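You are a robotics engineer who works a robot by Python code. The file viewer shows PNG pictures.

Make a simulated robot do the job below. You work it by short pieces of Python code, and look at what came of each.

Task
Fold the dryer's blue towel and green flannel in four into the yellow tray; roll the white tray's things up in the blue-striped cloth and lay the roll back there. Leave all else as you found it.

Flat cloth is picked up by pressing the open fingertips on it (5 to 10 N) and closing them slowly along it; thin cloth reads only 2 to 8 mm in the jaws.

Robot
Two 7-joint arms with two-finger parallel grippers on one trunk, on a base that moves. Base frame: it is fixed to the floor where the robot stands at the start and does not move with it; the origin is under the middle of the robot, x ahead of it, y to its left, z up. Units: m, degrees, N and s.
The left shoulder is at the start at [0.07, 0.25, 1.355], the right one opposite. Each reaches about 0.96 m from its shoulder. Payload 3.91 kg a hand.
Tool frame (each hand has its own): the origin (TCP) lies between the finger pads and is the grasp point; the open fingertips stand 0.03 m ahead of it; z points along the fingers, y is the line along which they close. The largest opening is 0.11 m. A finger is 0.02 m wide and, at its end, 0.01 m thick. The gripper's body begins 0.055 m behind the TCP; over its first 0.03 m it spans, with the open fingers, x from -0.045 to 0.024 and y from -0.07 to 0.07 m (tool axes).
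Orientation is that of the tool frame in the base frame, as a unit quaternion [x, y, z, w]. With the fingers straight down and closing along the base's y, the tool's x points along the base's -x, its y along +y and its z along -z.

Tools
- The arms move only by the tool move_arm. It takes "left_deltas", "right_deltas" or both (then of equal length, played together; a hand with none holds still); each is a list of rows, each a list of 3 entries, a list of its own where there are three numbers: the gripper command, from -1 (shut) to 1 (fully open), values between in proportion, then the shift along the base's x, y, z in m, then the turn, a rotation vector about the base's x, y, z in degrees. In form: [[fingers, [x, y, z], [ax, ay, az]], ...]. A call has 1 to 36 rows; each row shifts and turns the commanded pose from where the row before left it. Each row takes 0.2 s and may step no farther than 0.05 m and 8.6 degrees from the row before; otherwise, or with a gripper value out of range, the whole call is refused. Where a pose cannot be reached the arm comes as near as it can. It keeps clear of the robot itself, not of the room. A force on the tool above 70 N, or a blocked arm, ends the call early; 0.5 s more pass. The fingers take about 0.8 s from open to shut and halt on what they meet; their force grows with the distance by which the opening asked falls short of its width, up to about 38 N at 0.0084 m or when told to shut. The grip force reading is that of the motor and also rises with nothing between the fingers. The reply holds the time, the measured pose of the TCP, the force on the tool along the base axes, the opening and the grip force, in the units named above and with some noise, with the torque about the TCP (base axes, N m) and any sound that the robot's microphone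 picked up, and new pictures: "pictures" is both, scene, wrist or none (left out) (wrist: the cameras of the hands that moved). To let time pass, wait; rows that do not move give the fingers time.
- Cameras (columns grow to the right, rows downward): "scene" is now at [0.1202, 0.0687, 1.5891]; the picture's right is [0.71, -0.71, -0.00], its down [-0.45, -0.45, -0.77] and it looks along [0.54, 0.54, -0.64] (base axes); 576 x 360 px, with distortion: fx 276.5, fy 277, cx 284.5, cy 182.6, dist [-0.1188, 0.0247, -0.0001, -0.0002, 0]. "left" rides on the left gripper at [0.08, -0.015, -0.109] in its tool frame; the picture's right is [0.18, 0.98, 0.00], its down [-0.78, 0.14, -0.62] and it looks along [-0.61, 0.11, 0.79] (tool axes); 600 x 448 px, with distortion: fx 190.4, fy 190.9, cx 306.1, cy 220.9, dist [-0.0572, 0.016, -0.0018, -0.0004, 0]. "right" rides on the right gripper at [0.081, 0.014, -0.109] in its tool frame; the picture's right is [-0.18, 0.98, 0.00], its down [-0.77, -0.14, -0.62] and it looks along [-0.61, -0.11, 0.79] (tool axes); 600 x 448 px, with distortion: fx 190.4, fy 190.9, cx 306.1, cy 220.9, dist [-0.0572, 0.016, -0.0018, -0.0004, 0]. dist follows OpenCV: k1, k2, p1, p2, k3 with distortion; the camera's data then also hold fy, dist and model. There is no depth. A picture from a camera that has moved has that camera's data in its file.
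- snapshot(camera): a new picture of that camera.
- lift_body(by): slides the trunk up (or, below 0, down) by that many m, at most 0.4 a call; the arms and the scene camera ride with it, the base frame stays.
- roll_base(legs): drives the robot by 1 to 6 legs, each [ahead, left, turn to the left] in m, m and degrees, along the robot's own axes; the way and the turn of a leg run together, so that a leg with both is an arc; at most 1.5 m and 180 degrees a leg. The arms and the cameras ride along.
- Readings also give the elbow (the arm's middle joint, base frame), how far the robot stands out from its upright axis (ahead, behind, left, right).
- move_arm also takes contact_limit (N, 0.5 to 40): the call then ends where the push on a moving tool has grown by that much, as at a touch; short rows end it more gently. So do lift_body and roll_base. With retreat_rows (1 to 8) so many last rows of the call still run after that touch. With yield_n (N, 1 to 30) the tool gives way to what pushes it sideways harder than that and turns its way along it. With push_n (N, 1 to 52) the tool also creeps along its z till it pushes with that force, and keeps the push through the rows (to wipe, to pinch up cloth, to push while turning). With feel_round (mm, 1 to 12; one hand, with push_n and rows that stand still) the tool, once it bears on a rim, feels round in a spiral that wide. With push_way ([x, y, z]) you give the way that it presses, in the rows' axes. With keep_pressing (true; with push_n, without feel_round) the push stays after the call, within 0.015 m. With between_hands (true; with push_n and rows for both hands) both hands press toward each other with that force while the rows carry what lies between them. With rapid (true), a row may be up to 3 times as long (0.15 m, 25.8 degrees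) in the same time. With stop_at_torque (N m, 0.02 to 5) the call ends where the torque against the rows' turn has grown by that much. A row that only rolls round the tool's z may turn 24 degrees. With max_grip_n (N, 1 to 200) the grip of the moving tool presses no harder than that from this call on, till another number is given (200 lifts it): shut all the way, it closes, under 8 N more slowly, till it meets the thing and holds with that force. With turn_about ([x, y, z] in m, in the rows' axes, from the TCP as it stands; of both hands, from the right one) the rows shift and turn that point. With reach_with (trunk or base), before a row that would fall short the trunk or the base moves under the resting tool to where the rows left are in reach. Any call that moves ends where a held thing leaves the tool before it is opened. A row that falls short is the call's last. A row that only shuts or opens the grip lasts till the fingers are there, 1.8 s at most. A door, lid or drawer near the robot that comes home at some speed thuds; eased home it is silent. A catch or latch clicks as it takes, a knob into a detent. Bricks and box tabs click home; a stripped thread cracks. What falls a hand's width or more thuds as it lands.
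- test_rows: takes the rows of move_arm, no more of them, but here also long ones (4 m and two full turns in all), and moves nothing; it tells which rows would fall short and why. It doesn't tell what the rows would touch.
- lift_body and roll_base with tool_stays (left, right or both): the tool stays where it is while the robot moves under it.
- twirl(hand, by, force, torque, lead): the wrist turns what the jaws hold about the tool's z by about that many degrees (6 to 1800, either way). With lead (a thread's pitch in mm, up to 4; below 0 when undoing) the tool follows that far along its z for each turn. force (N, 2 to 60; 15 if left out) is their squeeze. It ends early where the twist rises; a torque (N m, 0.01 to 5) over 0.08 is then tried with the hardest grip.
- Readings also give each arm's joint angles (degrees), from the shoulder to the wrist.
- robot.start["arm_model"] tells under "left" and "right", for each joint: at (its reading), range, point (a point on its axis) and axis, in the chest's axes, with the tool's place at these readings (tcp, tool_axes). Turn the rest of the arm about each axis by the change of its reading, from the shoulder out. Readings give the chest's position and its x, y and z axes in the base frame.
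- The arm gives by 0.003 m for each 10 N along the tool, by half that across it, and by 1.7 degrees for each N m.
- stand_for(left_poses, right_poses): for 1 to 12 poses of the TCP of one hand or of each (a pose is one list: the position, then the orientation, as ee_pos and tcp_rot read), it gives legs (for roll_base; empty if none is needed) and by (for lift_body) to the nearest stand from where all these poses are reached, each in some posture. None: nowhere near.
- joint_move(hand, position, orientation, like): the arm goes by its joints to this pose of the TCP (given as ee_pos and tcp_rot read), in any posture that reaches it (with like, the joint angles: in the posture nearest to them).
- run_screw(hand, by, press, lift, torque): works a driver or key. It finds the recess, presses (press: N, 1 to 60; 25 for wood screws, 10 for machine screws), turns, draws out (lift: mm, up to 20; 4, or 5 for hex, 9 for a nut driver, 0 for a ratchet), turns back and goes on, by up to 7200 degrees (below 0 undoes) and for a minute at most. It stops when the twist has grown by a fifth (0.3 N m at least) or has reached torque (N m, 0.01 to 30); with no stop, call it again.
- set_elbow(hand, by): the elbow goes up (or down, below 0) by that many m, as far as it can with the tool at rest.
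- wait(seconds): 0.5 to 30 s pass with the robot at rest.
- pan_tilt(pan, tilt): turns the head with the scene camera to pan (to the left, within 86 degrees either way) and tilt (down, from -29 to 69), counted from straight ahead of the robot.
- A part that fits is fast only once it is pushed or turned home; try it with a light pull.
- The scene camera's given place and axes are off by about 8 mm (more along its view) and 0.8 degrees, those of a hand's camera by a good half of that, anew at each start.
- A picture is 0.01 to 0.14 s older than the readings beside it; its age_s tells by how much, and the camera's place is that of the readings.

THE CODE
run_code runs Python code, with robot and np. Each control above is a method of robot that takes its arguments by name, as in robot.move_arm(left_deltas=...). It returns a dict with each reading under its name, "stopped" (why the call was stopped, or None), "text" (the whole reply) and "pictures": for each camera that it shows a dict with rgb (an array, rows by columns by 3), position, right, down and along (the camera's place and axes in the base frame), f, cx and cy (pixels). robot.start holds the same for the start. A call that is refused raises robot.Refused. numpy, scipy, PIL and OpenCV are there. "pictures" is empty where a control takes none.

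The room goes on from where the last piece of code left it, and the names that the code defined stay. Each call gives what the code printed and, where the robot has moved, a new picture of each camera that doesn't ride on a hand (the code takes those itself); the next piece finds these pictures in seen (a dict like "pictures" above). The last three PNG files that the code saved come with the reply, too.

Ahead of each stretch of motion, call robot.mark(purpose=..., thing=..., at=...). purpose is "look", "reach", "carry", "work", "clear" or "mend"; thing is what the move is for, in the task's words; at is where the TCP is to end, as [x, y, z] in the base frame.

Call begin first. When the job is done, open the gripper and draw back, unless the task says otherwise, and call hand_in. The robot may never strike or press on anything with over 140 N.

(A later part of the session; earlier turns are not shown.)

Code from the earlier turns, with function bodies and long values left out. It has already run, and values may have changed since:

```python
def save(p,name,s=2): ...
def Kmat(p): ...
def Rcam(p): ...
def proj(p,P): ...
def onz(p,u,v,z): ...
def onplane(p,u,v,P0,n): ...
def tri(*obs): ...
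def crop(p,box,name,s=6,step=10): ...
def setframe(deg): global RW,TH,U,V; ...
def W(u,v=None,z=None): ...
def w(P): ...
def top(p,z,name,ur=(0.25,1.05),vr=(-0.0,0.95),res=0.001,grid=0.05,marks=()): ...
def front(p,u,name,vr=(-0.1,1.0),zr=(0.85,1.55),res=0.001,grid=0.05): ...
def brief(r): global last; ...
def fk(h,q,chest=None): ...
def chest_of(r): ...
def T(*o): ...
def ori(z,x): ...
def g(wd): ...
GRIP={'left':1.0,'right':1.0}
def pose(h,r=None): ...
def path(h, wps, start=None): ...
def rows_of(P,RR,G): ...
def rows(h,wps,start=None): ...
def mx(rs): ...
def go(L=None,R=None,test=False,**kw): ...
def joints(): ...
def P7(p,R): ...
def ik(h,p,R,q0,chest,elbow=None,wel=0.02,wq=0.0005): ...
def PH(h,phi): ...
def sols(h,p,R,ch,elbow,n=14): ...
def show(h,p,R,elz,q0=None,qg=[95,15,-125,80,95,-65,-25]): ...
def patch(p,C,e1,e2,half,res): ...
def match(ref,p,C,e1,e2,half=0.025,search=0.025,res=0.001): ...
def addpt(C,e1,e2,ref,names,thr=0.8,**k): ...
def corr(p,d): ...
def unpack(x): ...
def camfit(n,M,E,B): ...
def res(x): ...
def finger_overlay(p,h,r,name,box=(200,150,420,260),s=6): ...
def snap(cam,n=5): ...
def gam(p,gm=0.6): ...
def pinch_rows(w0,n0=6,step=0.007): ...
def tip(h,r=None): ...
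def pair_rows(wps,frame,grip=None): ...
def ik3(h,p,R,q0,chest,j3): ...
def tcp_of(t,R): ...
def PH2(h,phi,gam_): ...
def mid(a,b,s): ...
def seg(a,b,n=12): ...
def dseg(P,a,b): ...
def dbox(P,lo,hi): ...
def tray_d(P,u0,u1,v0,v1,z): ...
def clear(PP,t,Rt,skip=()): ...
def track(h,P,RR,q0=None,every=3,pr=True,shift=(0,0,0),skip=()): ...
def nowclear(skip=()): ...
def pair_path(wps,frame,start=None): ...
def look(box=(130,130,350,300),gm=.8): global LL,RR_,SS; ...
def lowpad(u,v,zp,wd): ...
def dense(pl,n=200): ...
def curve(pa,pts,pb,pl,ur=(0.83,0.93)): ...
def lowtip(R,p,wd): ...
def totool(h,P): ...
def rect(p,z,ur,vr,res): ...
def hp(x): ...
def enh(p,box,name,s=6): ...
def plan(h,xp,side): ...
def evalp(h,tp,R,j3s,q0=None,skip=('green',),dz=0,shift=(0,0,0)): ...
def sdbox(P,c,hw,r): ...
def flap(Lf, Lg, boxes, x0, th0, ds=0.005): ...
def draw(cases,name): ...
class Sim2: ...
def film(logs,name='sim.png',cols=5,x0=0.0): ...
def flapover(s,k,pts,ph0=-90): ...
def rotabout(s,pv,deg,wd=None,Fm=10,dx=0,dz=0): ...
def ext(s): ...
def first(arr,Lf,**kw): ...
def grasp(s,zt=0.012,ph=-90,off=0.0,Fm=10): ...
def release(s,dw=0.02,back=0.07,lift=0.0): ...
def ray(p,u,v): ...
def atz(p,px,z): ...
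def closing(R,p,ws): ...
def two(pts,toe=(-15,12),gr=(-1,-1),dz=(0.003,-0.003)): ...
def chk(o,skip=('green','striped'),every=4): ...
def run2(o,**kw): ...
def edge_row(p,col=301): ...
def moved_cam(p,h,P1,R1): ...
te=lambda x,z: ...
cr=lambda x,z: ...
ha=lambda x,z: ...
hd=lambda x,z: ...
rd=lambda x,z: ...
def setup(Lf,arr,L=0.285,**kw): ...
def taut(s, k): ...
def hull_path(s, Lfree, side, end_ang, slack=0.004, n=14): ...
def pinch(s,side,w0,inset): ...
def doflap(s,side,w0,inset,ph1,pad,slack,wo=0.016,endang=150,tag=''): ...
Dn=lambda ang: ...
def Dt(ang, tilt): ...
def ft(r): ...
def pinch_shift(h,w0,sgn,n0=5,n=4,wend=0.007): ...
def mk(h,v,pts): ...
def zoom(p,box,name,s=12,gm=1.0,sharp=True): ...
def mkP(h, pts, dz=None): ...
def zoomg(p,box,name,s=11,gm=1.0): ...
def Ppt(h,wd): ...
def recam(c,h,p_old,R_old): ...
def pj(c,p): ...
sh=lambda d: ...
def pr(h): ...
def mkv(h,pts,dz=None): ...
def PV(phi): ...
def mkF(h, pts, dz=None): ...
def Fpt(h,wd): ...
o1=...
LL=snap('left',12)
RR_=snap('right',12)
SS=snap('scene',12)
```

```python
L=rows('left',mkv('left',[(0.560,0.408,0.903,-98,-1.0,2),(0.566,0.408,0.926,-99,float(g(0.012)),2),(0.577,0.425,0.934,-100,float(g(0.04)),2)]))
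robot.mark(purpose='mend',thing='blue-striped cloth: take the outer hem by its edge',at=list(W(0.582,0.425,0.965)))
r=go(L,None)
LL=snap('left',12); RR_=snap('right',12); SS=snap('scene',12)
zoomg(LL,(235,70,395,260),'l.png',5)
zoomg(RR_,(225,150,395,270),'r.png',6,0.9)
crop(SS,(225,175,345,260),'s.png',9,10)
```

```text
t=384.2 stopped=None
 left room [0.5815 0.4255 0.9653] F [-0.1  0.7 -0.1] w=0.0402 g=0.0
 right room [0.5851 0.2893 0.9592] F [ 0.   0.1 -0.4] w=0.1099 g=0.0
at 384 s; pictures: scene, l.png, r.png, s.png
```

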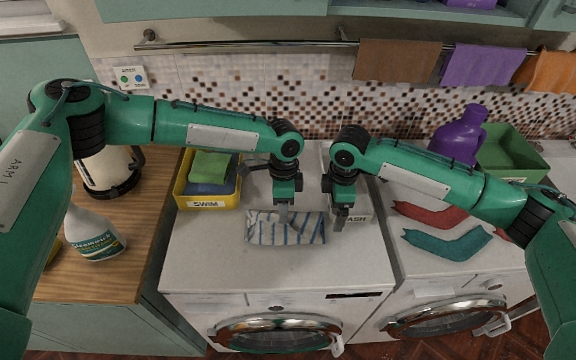

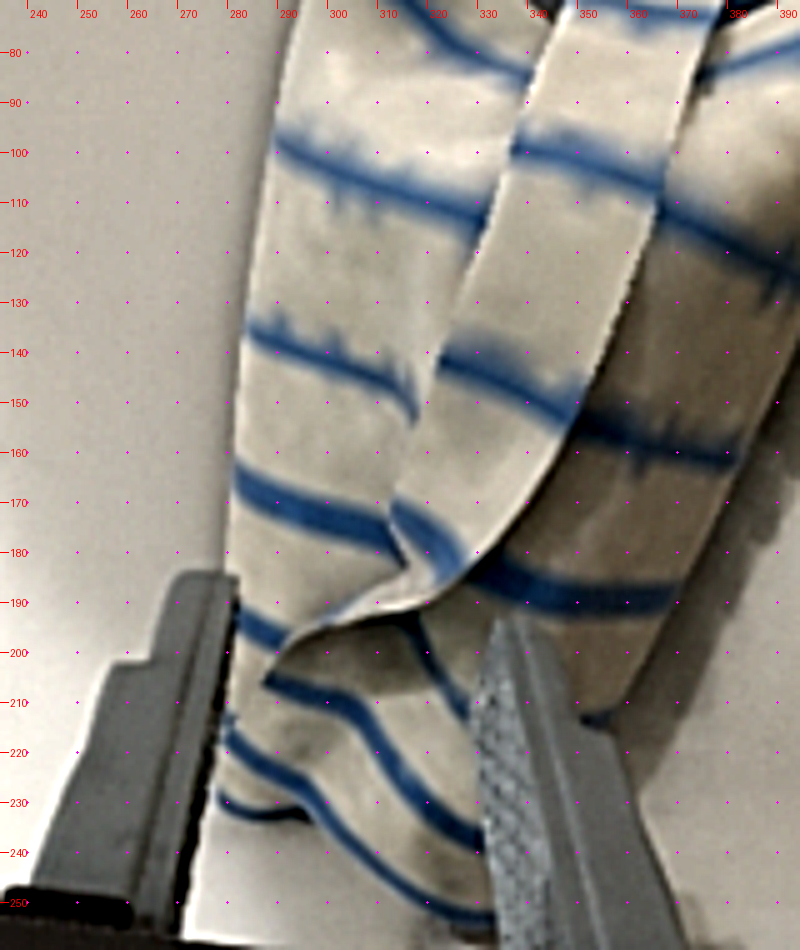

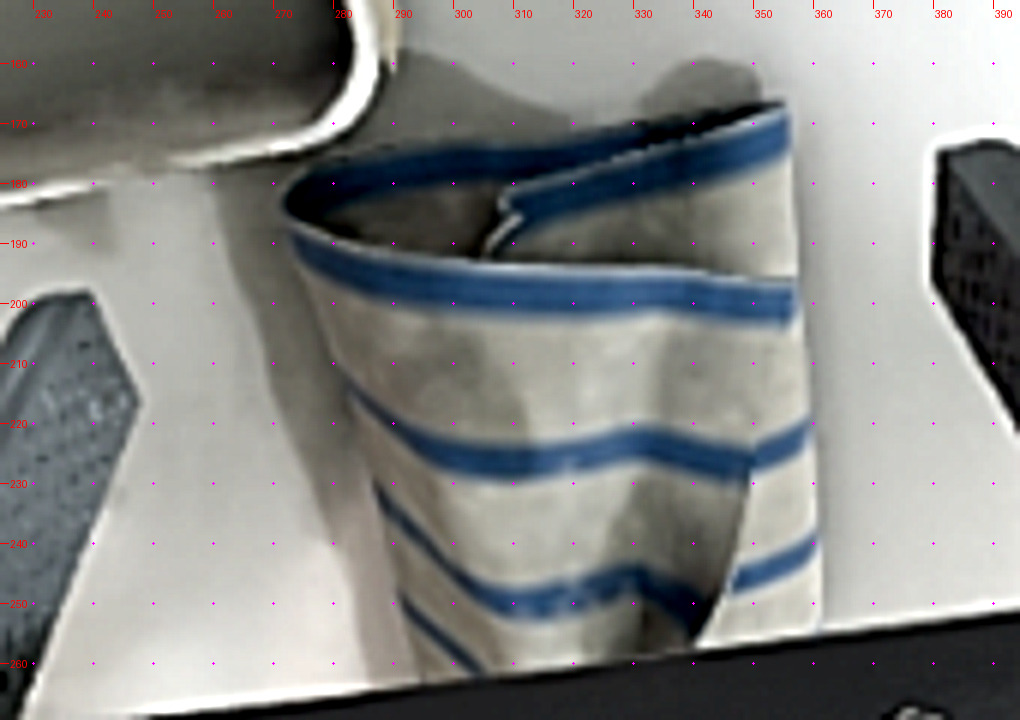

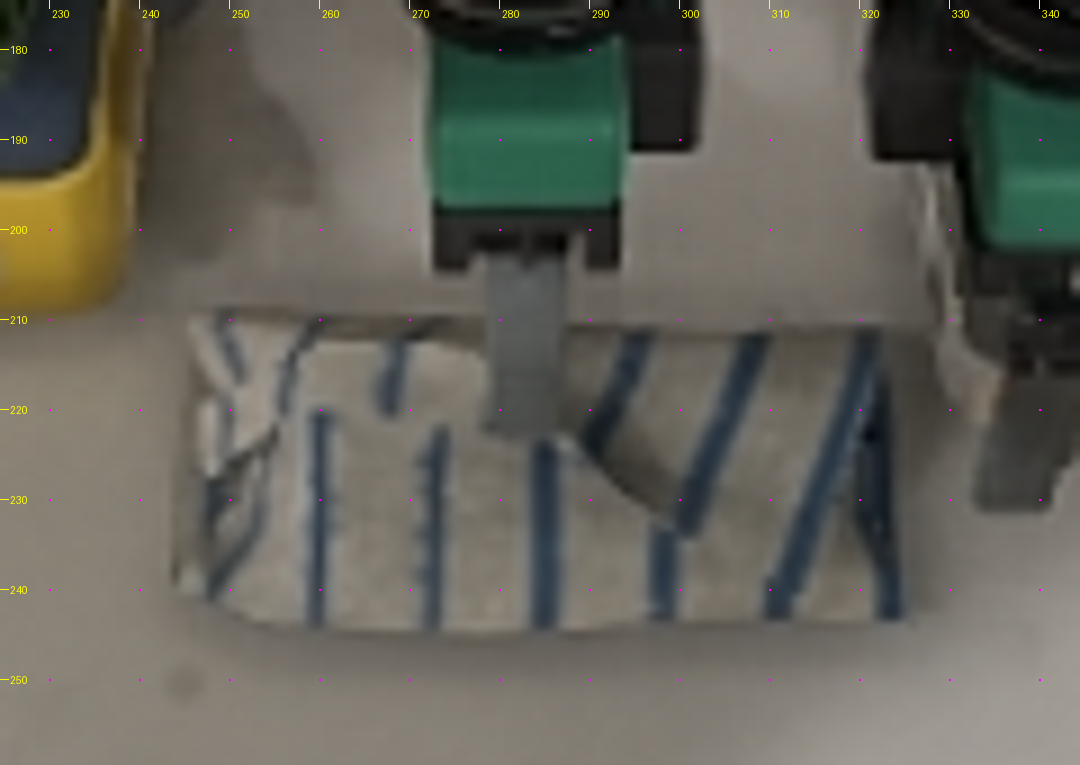

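```python
for k,v in {'5 edge':[(LL,287.5,205.5),(RR_,341,253),(SS,289.5,224)],'5 edge h':[(LL,287.5,205.5),(RR_,341,253)],'6 edge':[(LL,280.5,216),(RR_,349,227.5),(SS,300,233)],'7 edge':[(RR_,356.5,200),(SS,310,240)],'5 crease':[(LL,305,210),(RR_,330,246)],
 '3 edge':[(LL,348.5,152.5),(SS,268.3,212.7)],'3 apex':[(LL,322.5,141),(SS,267,220)],'2 edge':[(LL,366,108.5),(SS,257.3,213)],'2 apex':[(LL,337.5,99.5),(SS,256,220.5)]}.items(): print(k,T(*v))
for z in (0.91,0.915,0.92,0.925): print(z,[w(onz(LL,x,y,z)).round(4) for x,y in ((302,193),(316,192),(326.5,184),(338,170))])
print(tip('left'))
```

```text
5 edge (array([0.561 , 0.3989, 0.9081]), [0.006, 0.006, 0.0075])
5 edge h (array([0.5593, 0.3929, 0.9063]), [0.0035, 0.0035])
6 edge (array([0.548 , 0.3712, 0.8908]), [0.0051, 0.0041, 0.0069])
7 edge (array([0.5371, 0.3476, 0.8667]), [0.0042, 0.0042])
5 crease (array([0.5748, 0.3865, 0.8974]), [0.0003, 0.0003])
3 edge (array([0.6001, 0.4617, 0.9105]), [0.0003, 0.0003])
3 apex (array([0.5773, 0.4649, 0.909 ]), [0.0, 0.0])
2 edge (array([0.6041, 0.4932, 0.9031]), [0.0009, 0.0009])
2 apex (array([0.5813, 0.495 , 0.9008]), [0.0002, 0.0002])
0.91 [array([0.5688, 0.4137, 0.91  ]), array([0.5818, 0.4185, 0.91  ]), array([0.5895, 0.4291, 0.91  ]), array([0.596 , 0.4447, 0.91  ])]
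0.915 [array([0.5693, 0.4166, 0.915 ]), array([0.5819, 0.4212, 0.915 ]), array([0.5893, 0.4315, 0.915 ]), array([0.5957, 0.4466, 0.915 ])]
0.92 [array([0.5697, 0.4194, 0.92  ]), array([0.582 , 0.4239, 0.92  ]), array([0.5892, 0.4339, 0.92  ]), array([0.5953, 0.4485, 0.92  ])]
0.925 [array([0.5702, 0.4223, 0.925 ]), array([0.582 , 0.4266, 0.925 ]), array([0.589 , 0.4363, 0.925 ]), array([0.5949, 0.4504, 0.925 ])]
[0.5765 0.4254 0.9357]
at 384 s; pictures: none, as the robot has not moved
```

```python
robot.mark(purpose='mend',thing='blue-striped cloth: grip the outer hem by its edge',at=list(W(0.585,0.427,0.941)))
L=rows('left',mkv('left',[(0.5815,0.4265,0.912,-100,GRIP['left'],3),(0.580,0.427,0.9105,-100,float(g(0.014)),3),(0.580,0.427,0.910,-100,-1.0,1),(0.580,0.427,0.910,-100,-1.0,1)],dz=0))
r=go(L,None)
LL=snap('left',12); RR_=snap('right',12); SS=snap('scene',12)
zoomg(LL,(235,70,395,260),'l.png',5)
zoomg(RR_,(225,150,395,270),'r.png',6,0.9)
crop(SS,(225,175,345,260),'s.png',9,10)
```

```text
t=387.0 stopped=None
 left room [0.586  0.4274 0.9395] F [-0.1  0.4  0. ] w=0.0016 g=38.4
 right room [0.5851 0.2893 0.9592] F [ 0.   0.1 -0.3] w=0.1099 g=0.1
at 387 s; pictures: scene, l.png, r.png, s.png
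```

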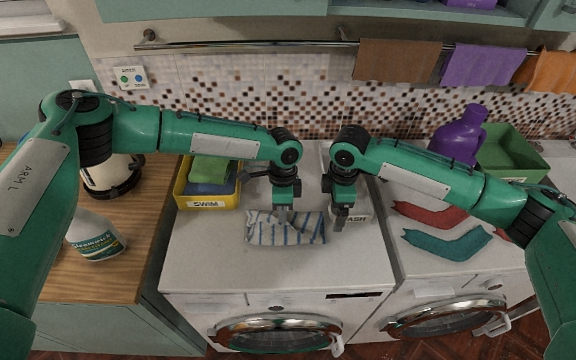

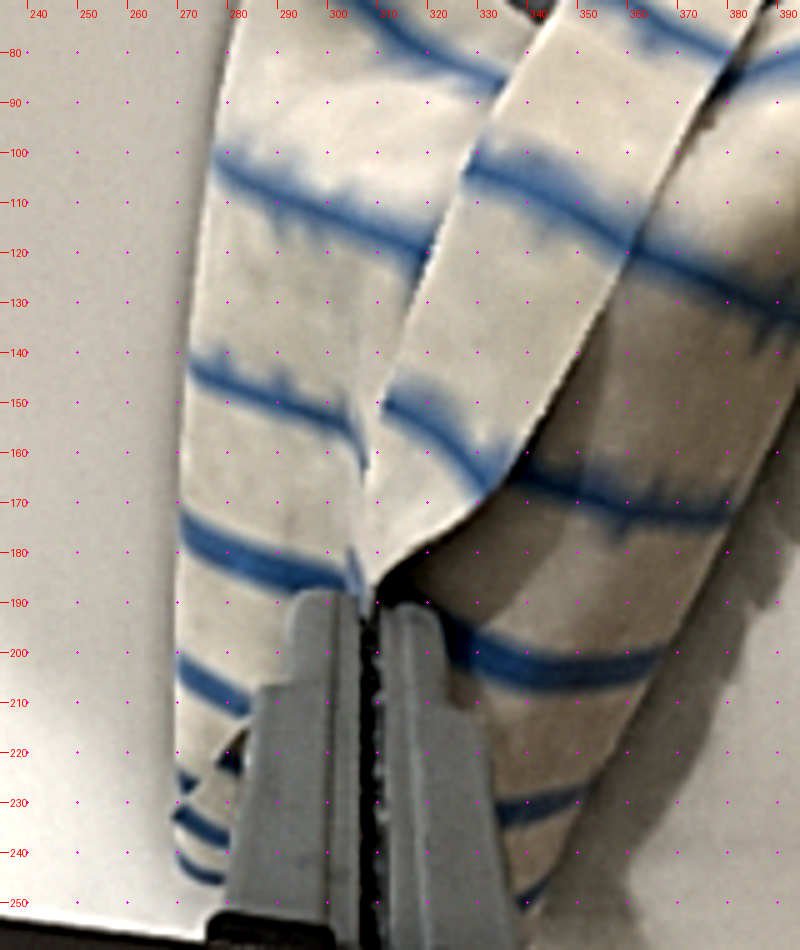

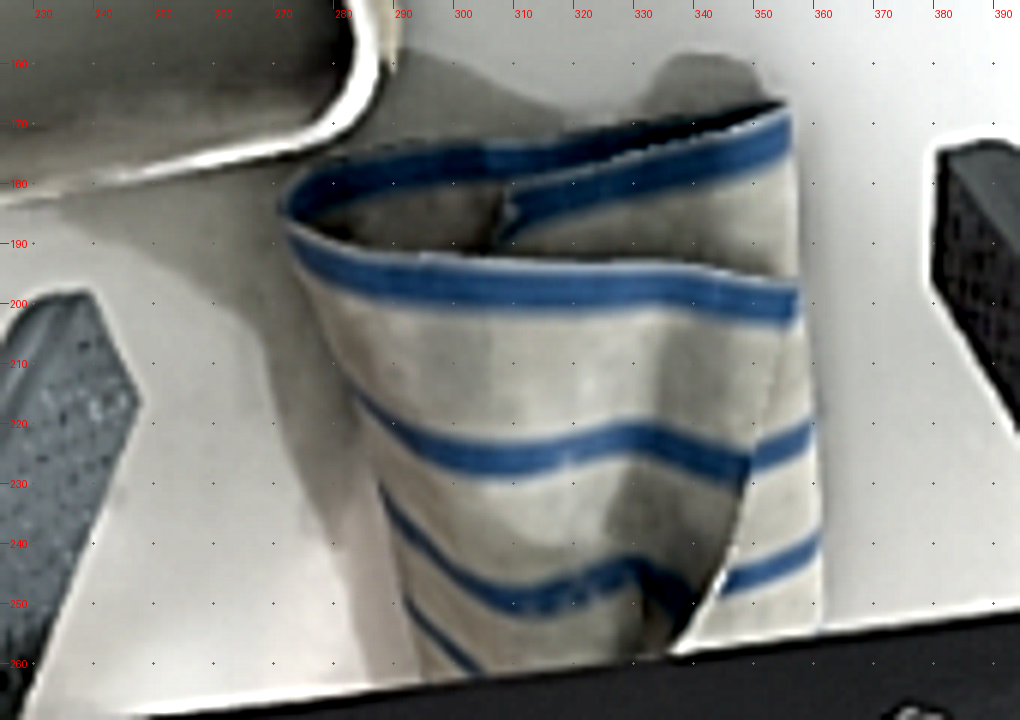

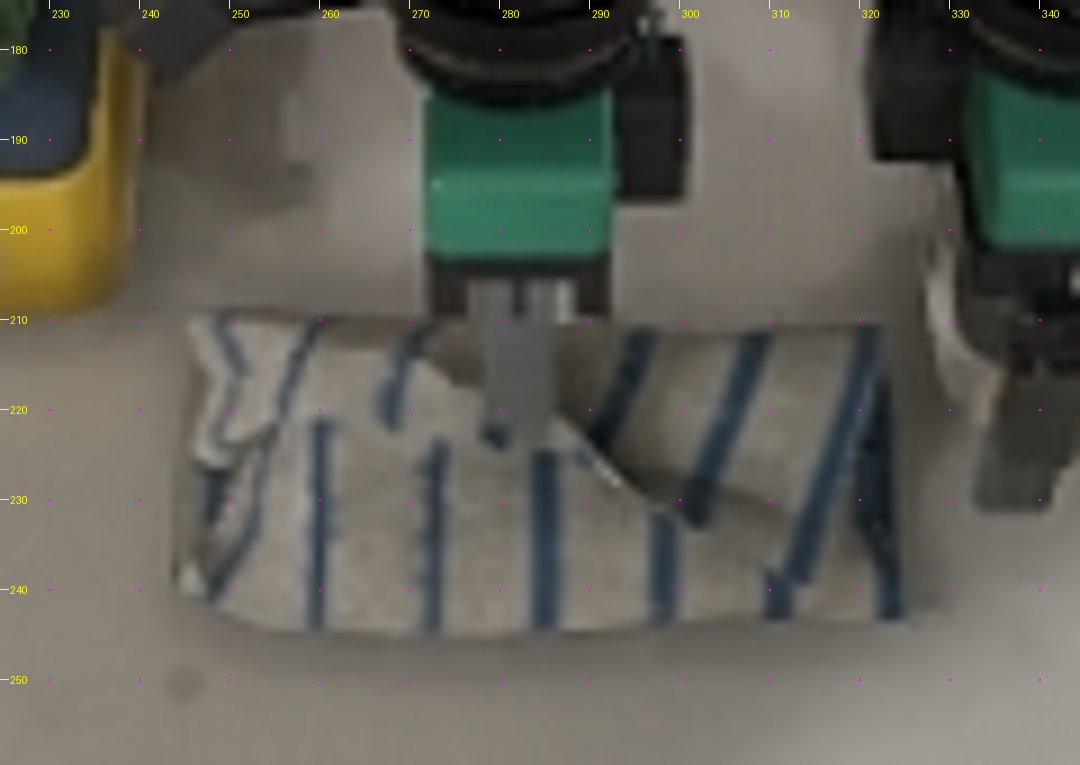

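```python
robot.mark(purpose='mend',thing='blue-striped cloth: lift the outer flap straight',at=list(W(0.592,0.404,0.984)))
L=rows('left',mkv('left',[(0.579,0.418,0.932,-100,-1.0,2),(0.586,0.404,0.954,-102,-1.0,3)],dz=0))
r=go(L,None)
LL=snap('left',12); RR_=snap('right',12); SS=snap('scene',12)
zoomg(LL,(235,50,395,260),'l.png',5)
zoomg(RR_,(225,150,395,270),'r.png',6,0.9)
crop(SS,(225,175,345,260),'s.png',9,10)
```

```text
t=388.4 stopped=None
 left room [0.592  0.4036 0.9836] F [ 0.   0.6 -0.1] w=0.0016 g=38.0
 right room [0.5853 0.2891 0.9592] F [ 0.2  0.  -0.3] w=0.1099 g=0.1
at 388 s; pictures: scene, l.png, r.png, s.png
```

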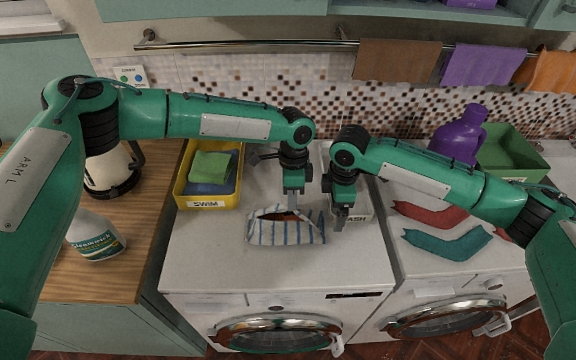

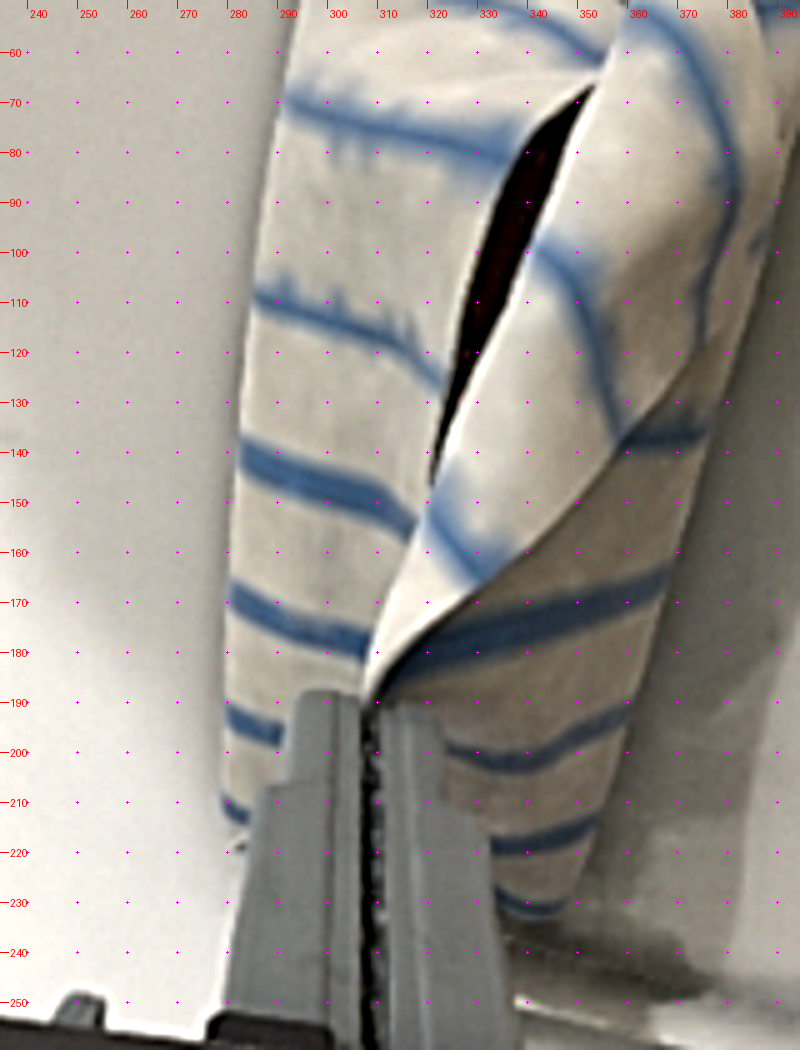

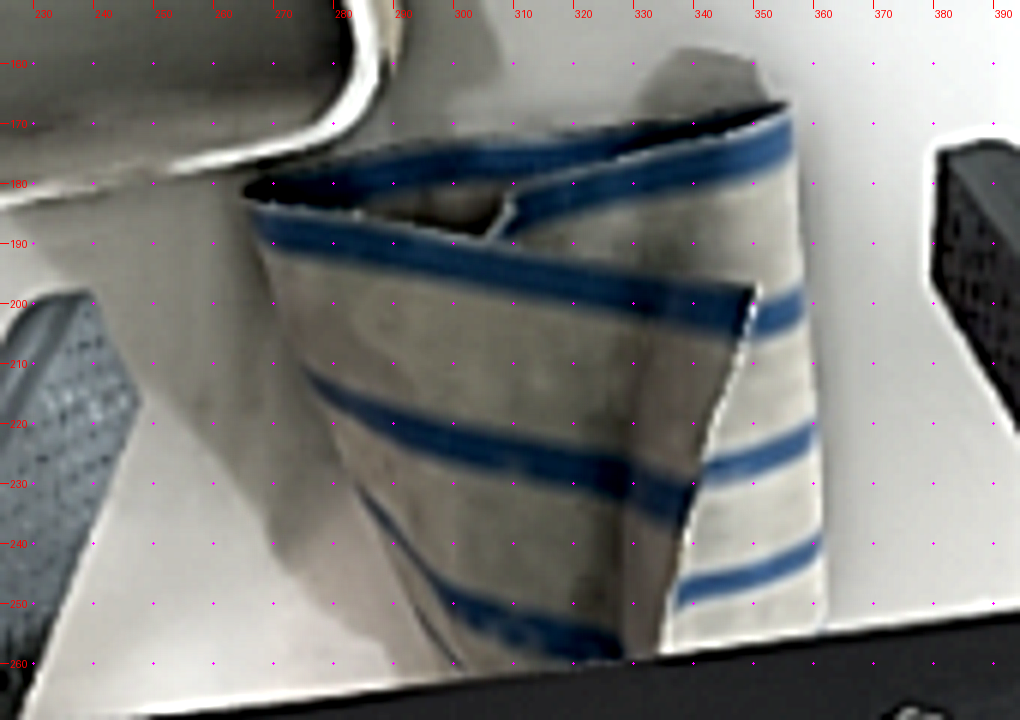

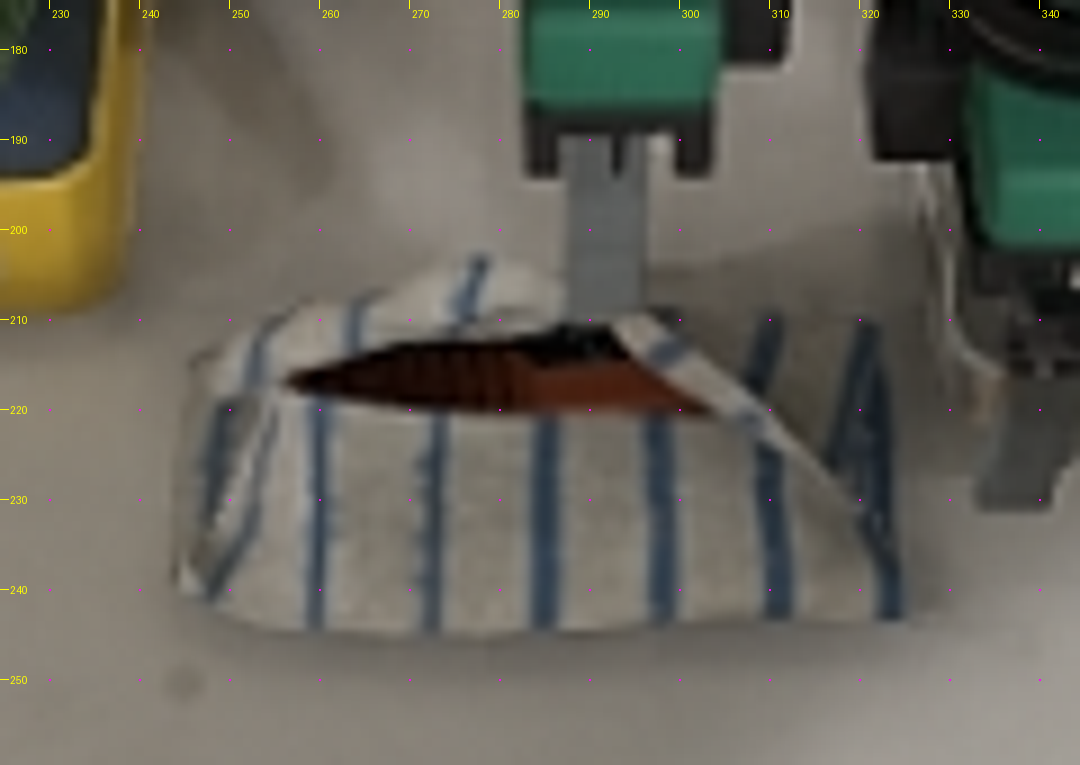

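```python
LL=snap('left',20); RR_=snap('right',20); SS=snap('scene',20)
zoomg(LL,(280,0,440,200),'l.png',5)
save(gam(RR_,0.8),'r.png')
zoomg(SS,(235,195,335,250),'s.png',11)
for k,v in {'3 edge':[(LL,330,165),(SS,277.7,203)],'3 apex':[(LL,320,151),(SS,275.5,210.5)],'2 edge':[(LL,358,137),(SS,264,208)],'2 apex':[(LL,341,99),(SS,263.5,212.5)],'1 apex':[(LL,360,52),(SS,252.5,217)],
 '6 edge':[(RR_,339,233),(SS,308,221.5)],'7 edge':[(RR_,349,202),(SS,320,232)],'inner 2':[(LL,337,81),(SS,260,218.7)],'inner 3':[(LL,323,126),(SS,273,220)]}.items(): print(k,T(*v))
```

```text
3 edge (array([0.5966, 0.4361, 0.9565]), [0.0001, 0.0001])
3 apex (array([0.5855, 0.4405, 0.9404]), [0.0016, 0.0016])
2 edge (array([0.6078, 0.4632, 0.9278]), [0.0107, 0.0107])
2 apex (array([0.5915, 0.4744, 0.9223]), [0.0004, 0.0004])
1 apex (array([0.5959, 0.5059, 0.8958]), [0.0005, 0.0005])
6 edge (array([0.5657, 0.3556, 0.9123]), [0.0033, 0.0033])
7 edge (array([0.548 , 0.3258, 0.8946]), [0.0004, 0.0004])
inner 2 (array([0.5842, 0.4845, 0.9043]), [0.0006, 0.0006])
inner 3 (array([0.5808, 0.4496, 0.9029]), [0.0005, 0.0005])
at 388 s; pictures: l.png, r.png, s.png
```

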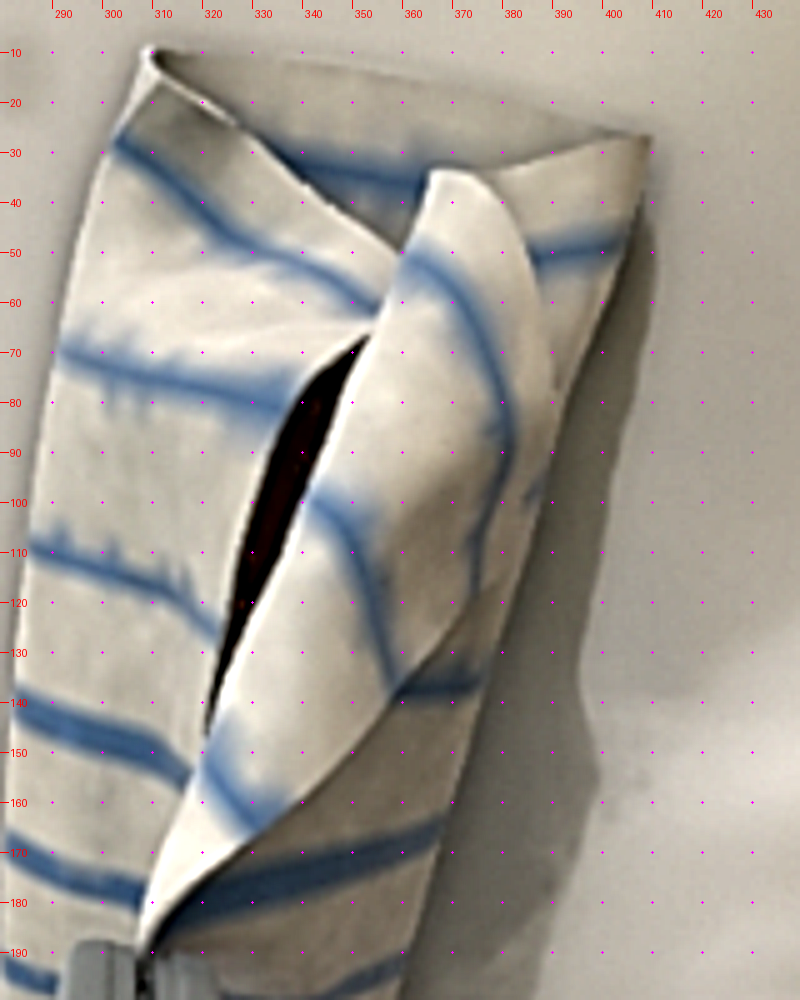

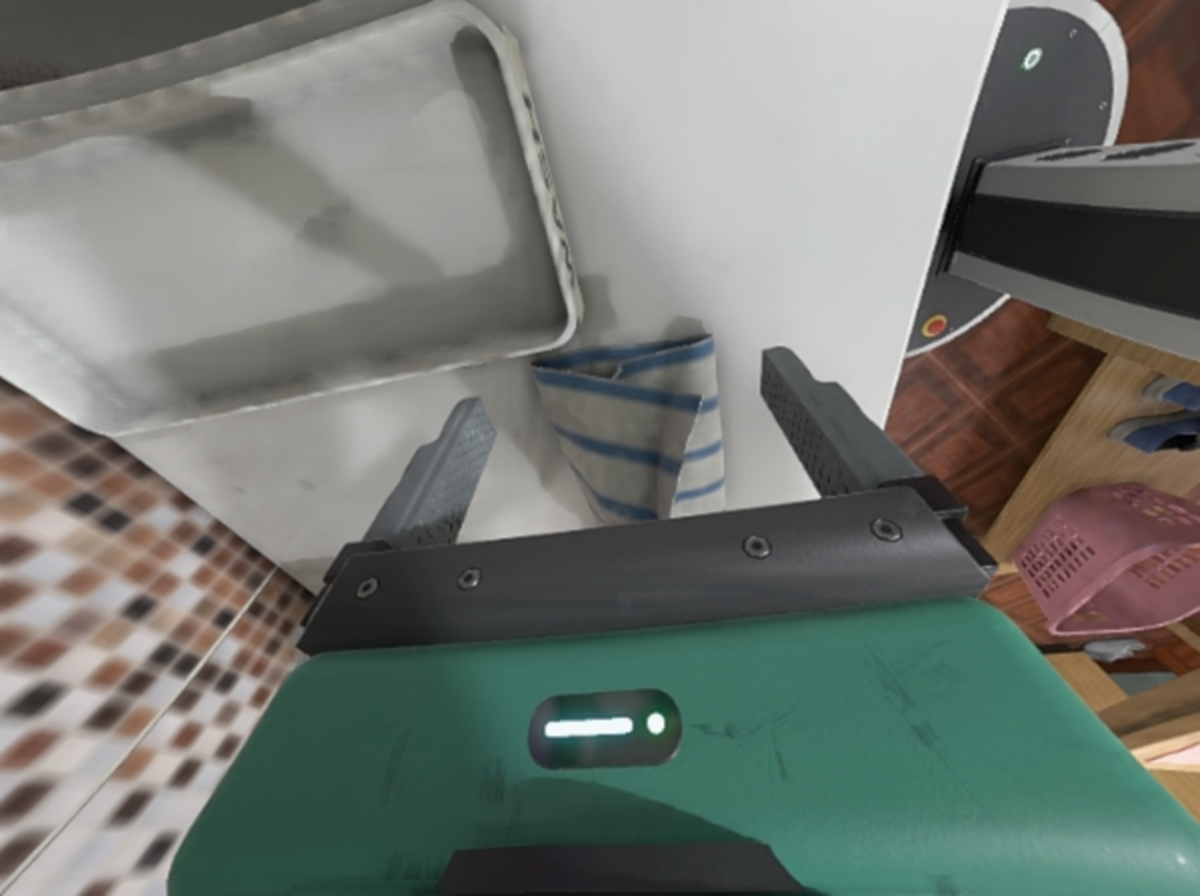

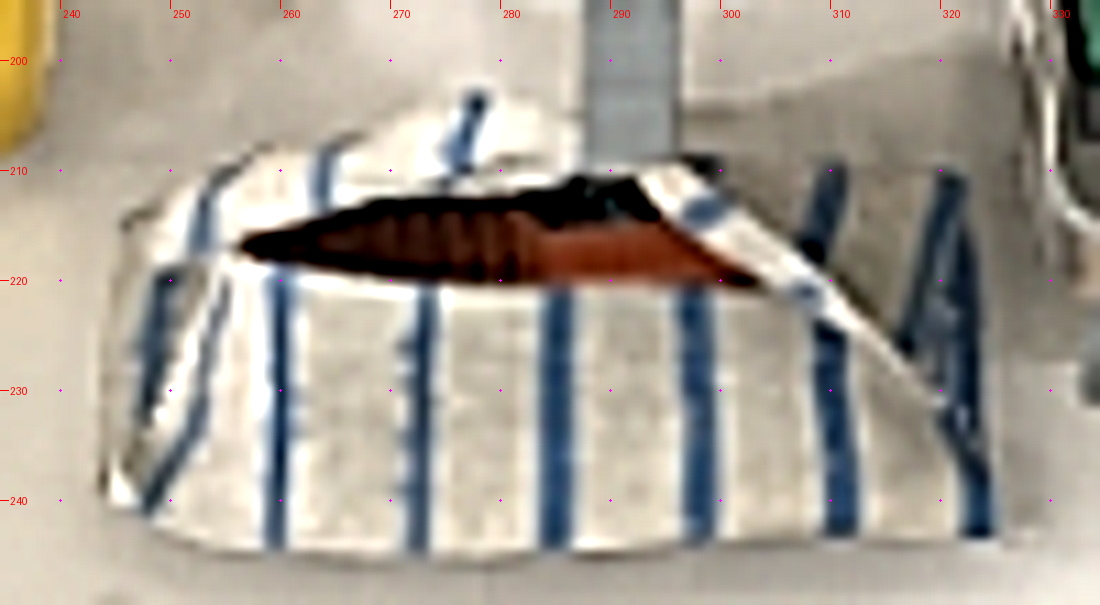

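```python
oL=mkv('left',[(0.566,0.406,0.934,-82,-1.0,3),(0.553,0.407,0.910,-60,-1.0,3),(0.550,0.407,0.899,-46,-1.0,2)],dz=0.001)
oR=mkv('right',[(0.60,0.285,0.94,-97,float(g(0.08)),3),(0.63,0.30,0.95,-105,float(g(0.05)),3),(0.65,0.32,0.955,-112,float(g(0.035)),2)])
o={'left':oL,'right':oR}
chk(o,every=4); run2(o,test=True)
o2={'left':oL+[(None,None,None,14)],'right':oR+mkv('right',[(0.66,0.42,0.95,-115,float(g(0.035)),4),(0.635,0.47,0.905,-115,float(g(0.035)),4),(0.59,0.49,0.92,-115,float(g(0.035)),3),(0.555,0.51,0.90,-110,float(g(0.035)),3)])}
chk({'right':o2['right']},every=4); run2(o2,test=True)
```

```text
left 4 [  96   11 -119  103   72  -63   10] 0.000 el [0.49 0.73 1.32] [(0.122, 'upper', 'cabinet'), (0.127, 'fore', 'cabinet')]
left 8 [  90    4 -128  112   33  -79   40] 0.000 el [0.5  0.69 1.28] [(0.063, 'body', 'dryer'), (0.113, 'neck', 'dryer')]
  worst (0.063, 'body', 'dryer')
right 4 [ 67  30 -75  88  78 -98 -34] 0.000 el [ 0.42 -0.01  1.15] [(0.131, 'body', 'white'), (0.152, 'fore', 'cabinet')]
right 8 [  71   18  -75   65   85 -106  -43] 0.000 el [0.46 0.07 1.16] [(0.121, 'fore', 'rail'), (0.123, 'body', 'white')]
  worst (0.121, 'fore', 'rail')
[(np.float64(0.0128), np.float64(7.33), 8), (np.float64(0.0164), np.float64(3.5), 8)]
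every row is in reach
right 4 [ 67  30 -75  88  78 -98 -34] 0.000 el [ 0.42 -0.01  1.15] [(0.131, 'body', 'white'), (0.152, 'fore', 'cabinet')]
right 8 [  71   18  -75   65   85 -106  -43] 0.000 el [0.46 0.07 1.16] [(0.121, 'fore', 'rail'), (0.123, 'body', 'white')]
right 12 [  72    2  -76   48   85 -106  -44] 0.000 el [0.47 0.18 1.17] [(0.108, 'fore', 'rail'), (0.111, 'neck', 'rail')]
right 16 [  69   -3  -78   46   84 -102  -42] 0.000 el [0.46 0.21 1.15] [(0.054, 'body', 'yellow'), (0.1, 'body', 'dryer')]
right 20 [  66    1  -77   63   84 -101  -29] 0.000 el [0.46 0.19 1.13] [(0.047, 'body', 'yellow'), (0.102, 'neck', 'yellow')]
right 22 [ 64   1 -79  68  80 -98 -25] 0.000 el [0.45 0.18 1.12] [(0.032, 'body', 'yellow'), (0.091, 'neck', 'yellow')]
  worst (0.032, 'body', 'yellow')
[(np.float64(0.0128), np.float64(7.33), 22), (np.float64(0.0292), np.float64(3.5), 22)]
every row is in reach
at 388 s; pictures: scene
```

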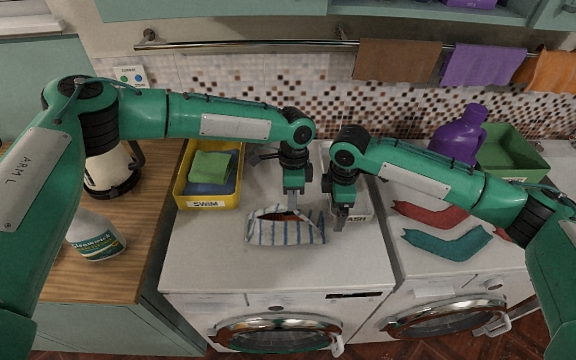

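```python
robot.mark(purpose='work',thing='blue-striped cloth: lay the outer flap over the roll',at=list(W(*oL[-1][0])))
r=run2(o)
LL=snap('left',16); RR_=snap('right',16); SS=snap('scene',16)
zoomg(LL,(250,50,420,260),'l.png',5)
zoomg(RR_,(255,130,425,270),'r.png',6,0.9)
crop(SS,(225,175,345,260),'s.png',9,10); joints(); nowclear(('green','striped'))
```

```text
t=391.2 stopped=None
 left room [0.5284 0.4071 0.9219] F [ 0.9 -0.1  0. ] w=0.0016 g=37.8
 right room [0.6614 0.3218 0.9809] F [-0.2  0.2 -0.3] w=0.0348 g=0.1
left [92.2, 2.4, -130.3, 111.9, 34.6, -77.6, 42.5] elbow [0.494  0.6789 1.2919]
right [70.8, 18.0, -75.4, 66.2, 85.9, -105.3, -42.4] elbow [0.4542 0.0731 1.167 ]
chest [0.0271 0.4317 1.289 ]
left [(0.064, 'body', 'dryer'), (0.115, 'neck', 'dryer'), (0.121, 'cam', 'dryer')]
right [(0.121, 'fore', 'rail'), (0.124, 'neck', 'rail'), (0.126, 'body', 'white')]
at 391 s; pictures: scene, l.png, r.png, s.png
```

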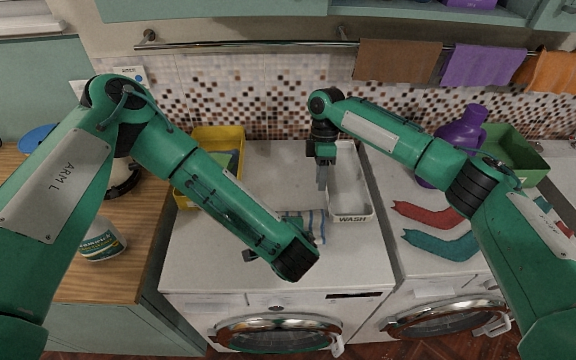

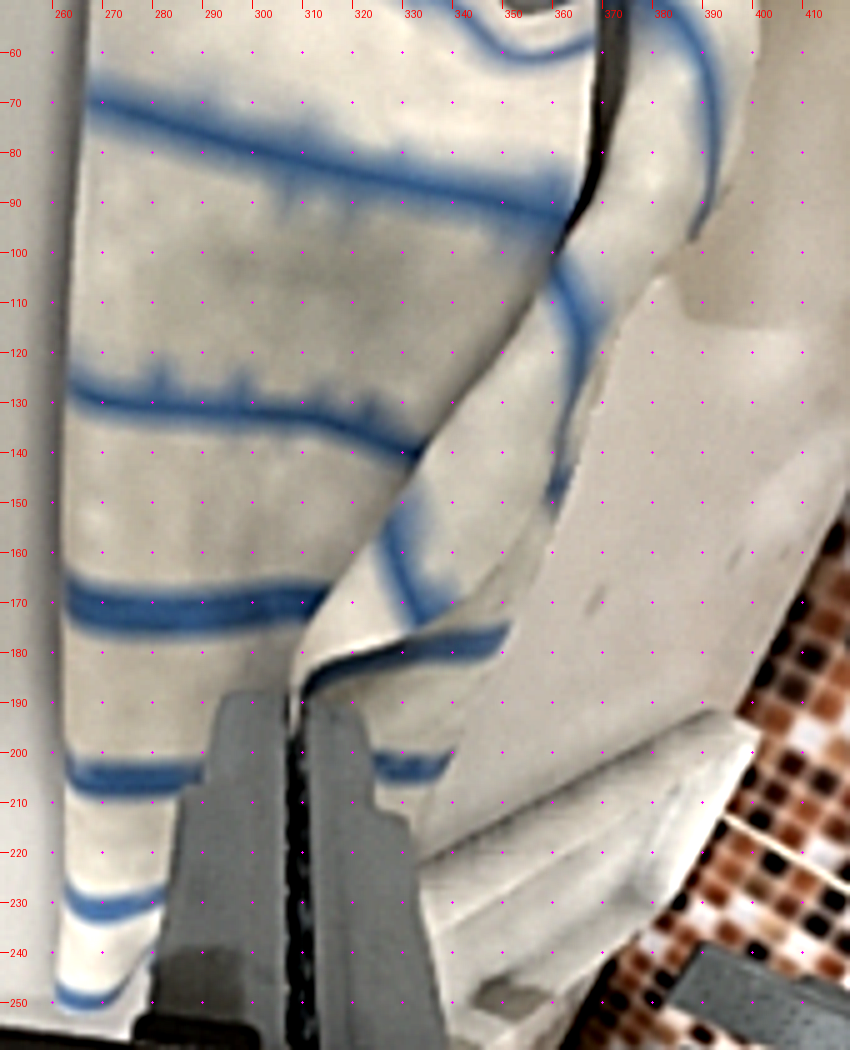

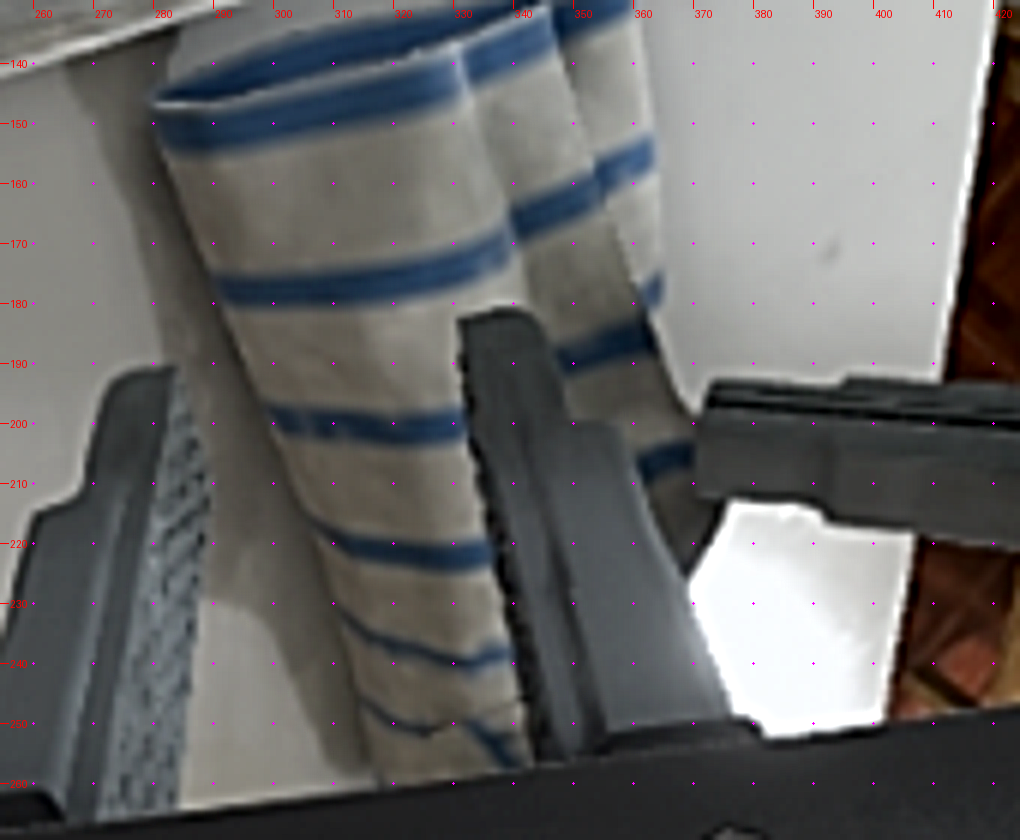

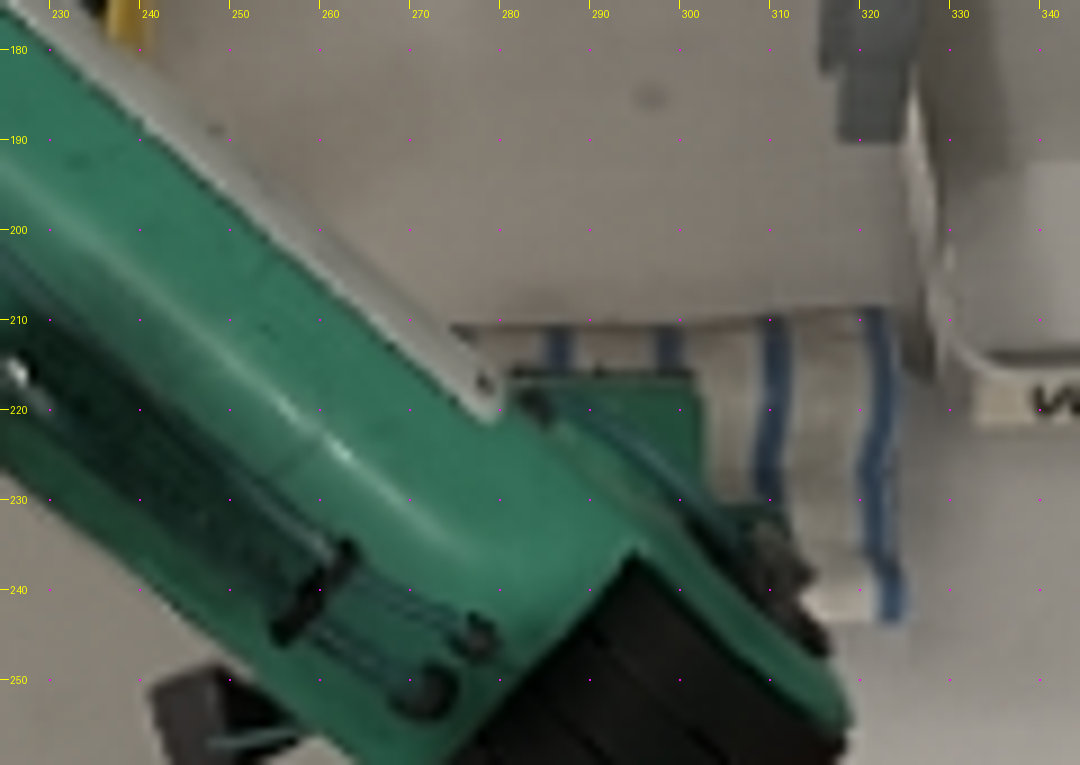

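```python
zoomg(LL,(250,0,430,215),'l.png',5)
save(gam(LL,0.9),'s.png')
zoomg(RR_,(295,215,385,270),'r.png',11,0.8)
for z in (0.895,0.905,0.915): print(z,[w(onz(LL,x,y,z)).round(3) for x,y in ((335,175),(360,150),(388,97),(327,152),(361,102),(376,52))])
print('R',[w(onz(RR_,x,y,z)).round(3) for z in (0.89,0.905) for x,y in ((331,250),(325,251))])
```

```text
0.895 [array([0.588, 0.418, 0.895]), array([0.619, 0.439, 0.895]), array([0.637, 0.486, 0.895]), array([0.567, 0.442, 0.895]), array([0.595, 0.479, 0.895]), array([0.595, 0.51 , 0.895])]
0.905 [array([0.573, 0.426, 0.905]), array([0.6  , 0.444, 0.905]), array([0.617, 0.486, 0.905]), array([0.554, 0.447, 0.905]), array([0.579, 0.48 , 0.905]), array([0.579, 0.508, 0.905])]
0.915 [array([0.557, 0.433, 0.915]), array([0.581, 0.45 , 0.915]), array([0.596, 0.487, 0.915]), array([0.541, 0.452, 0.915]), array([0.563, 0.481, 0.915]), array([0.563, 0.505, 0.915])]
R [array([0.613, 0.472, 0.89 ]), array([0.623, 0.468, 0.89 ]), array([0.619, 0.454, 0.905]), array([0.629, 0.451, 0.905])]
at 391 s; pictures: l.png, s.png, r.png
```

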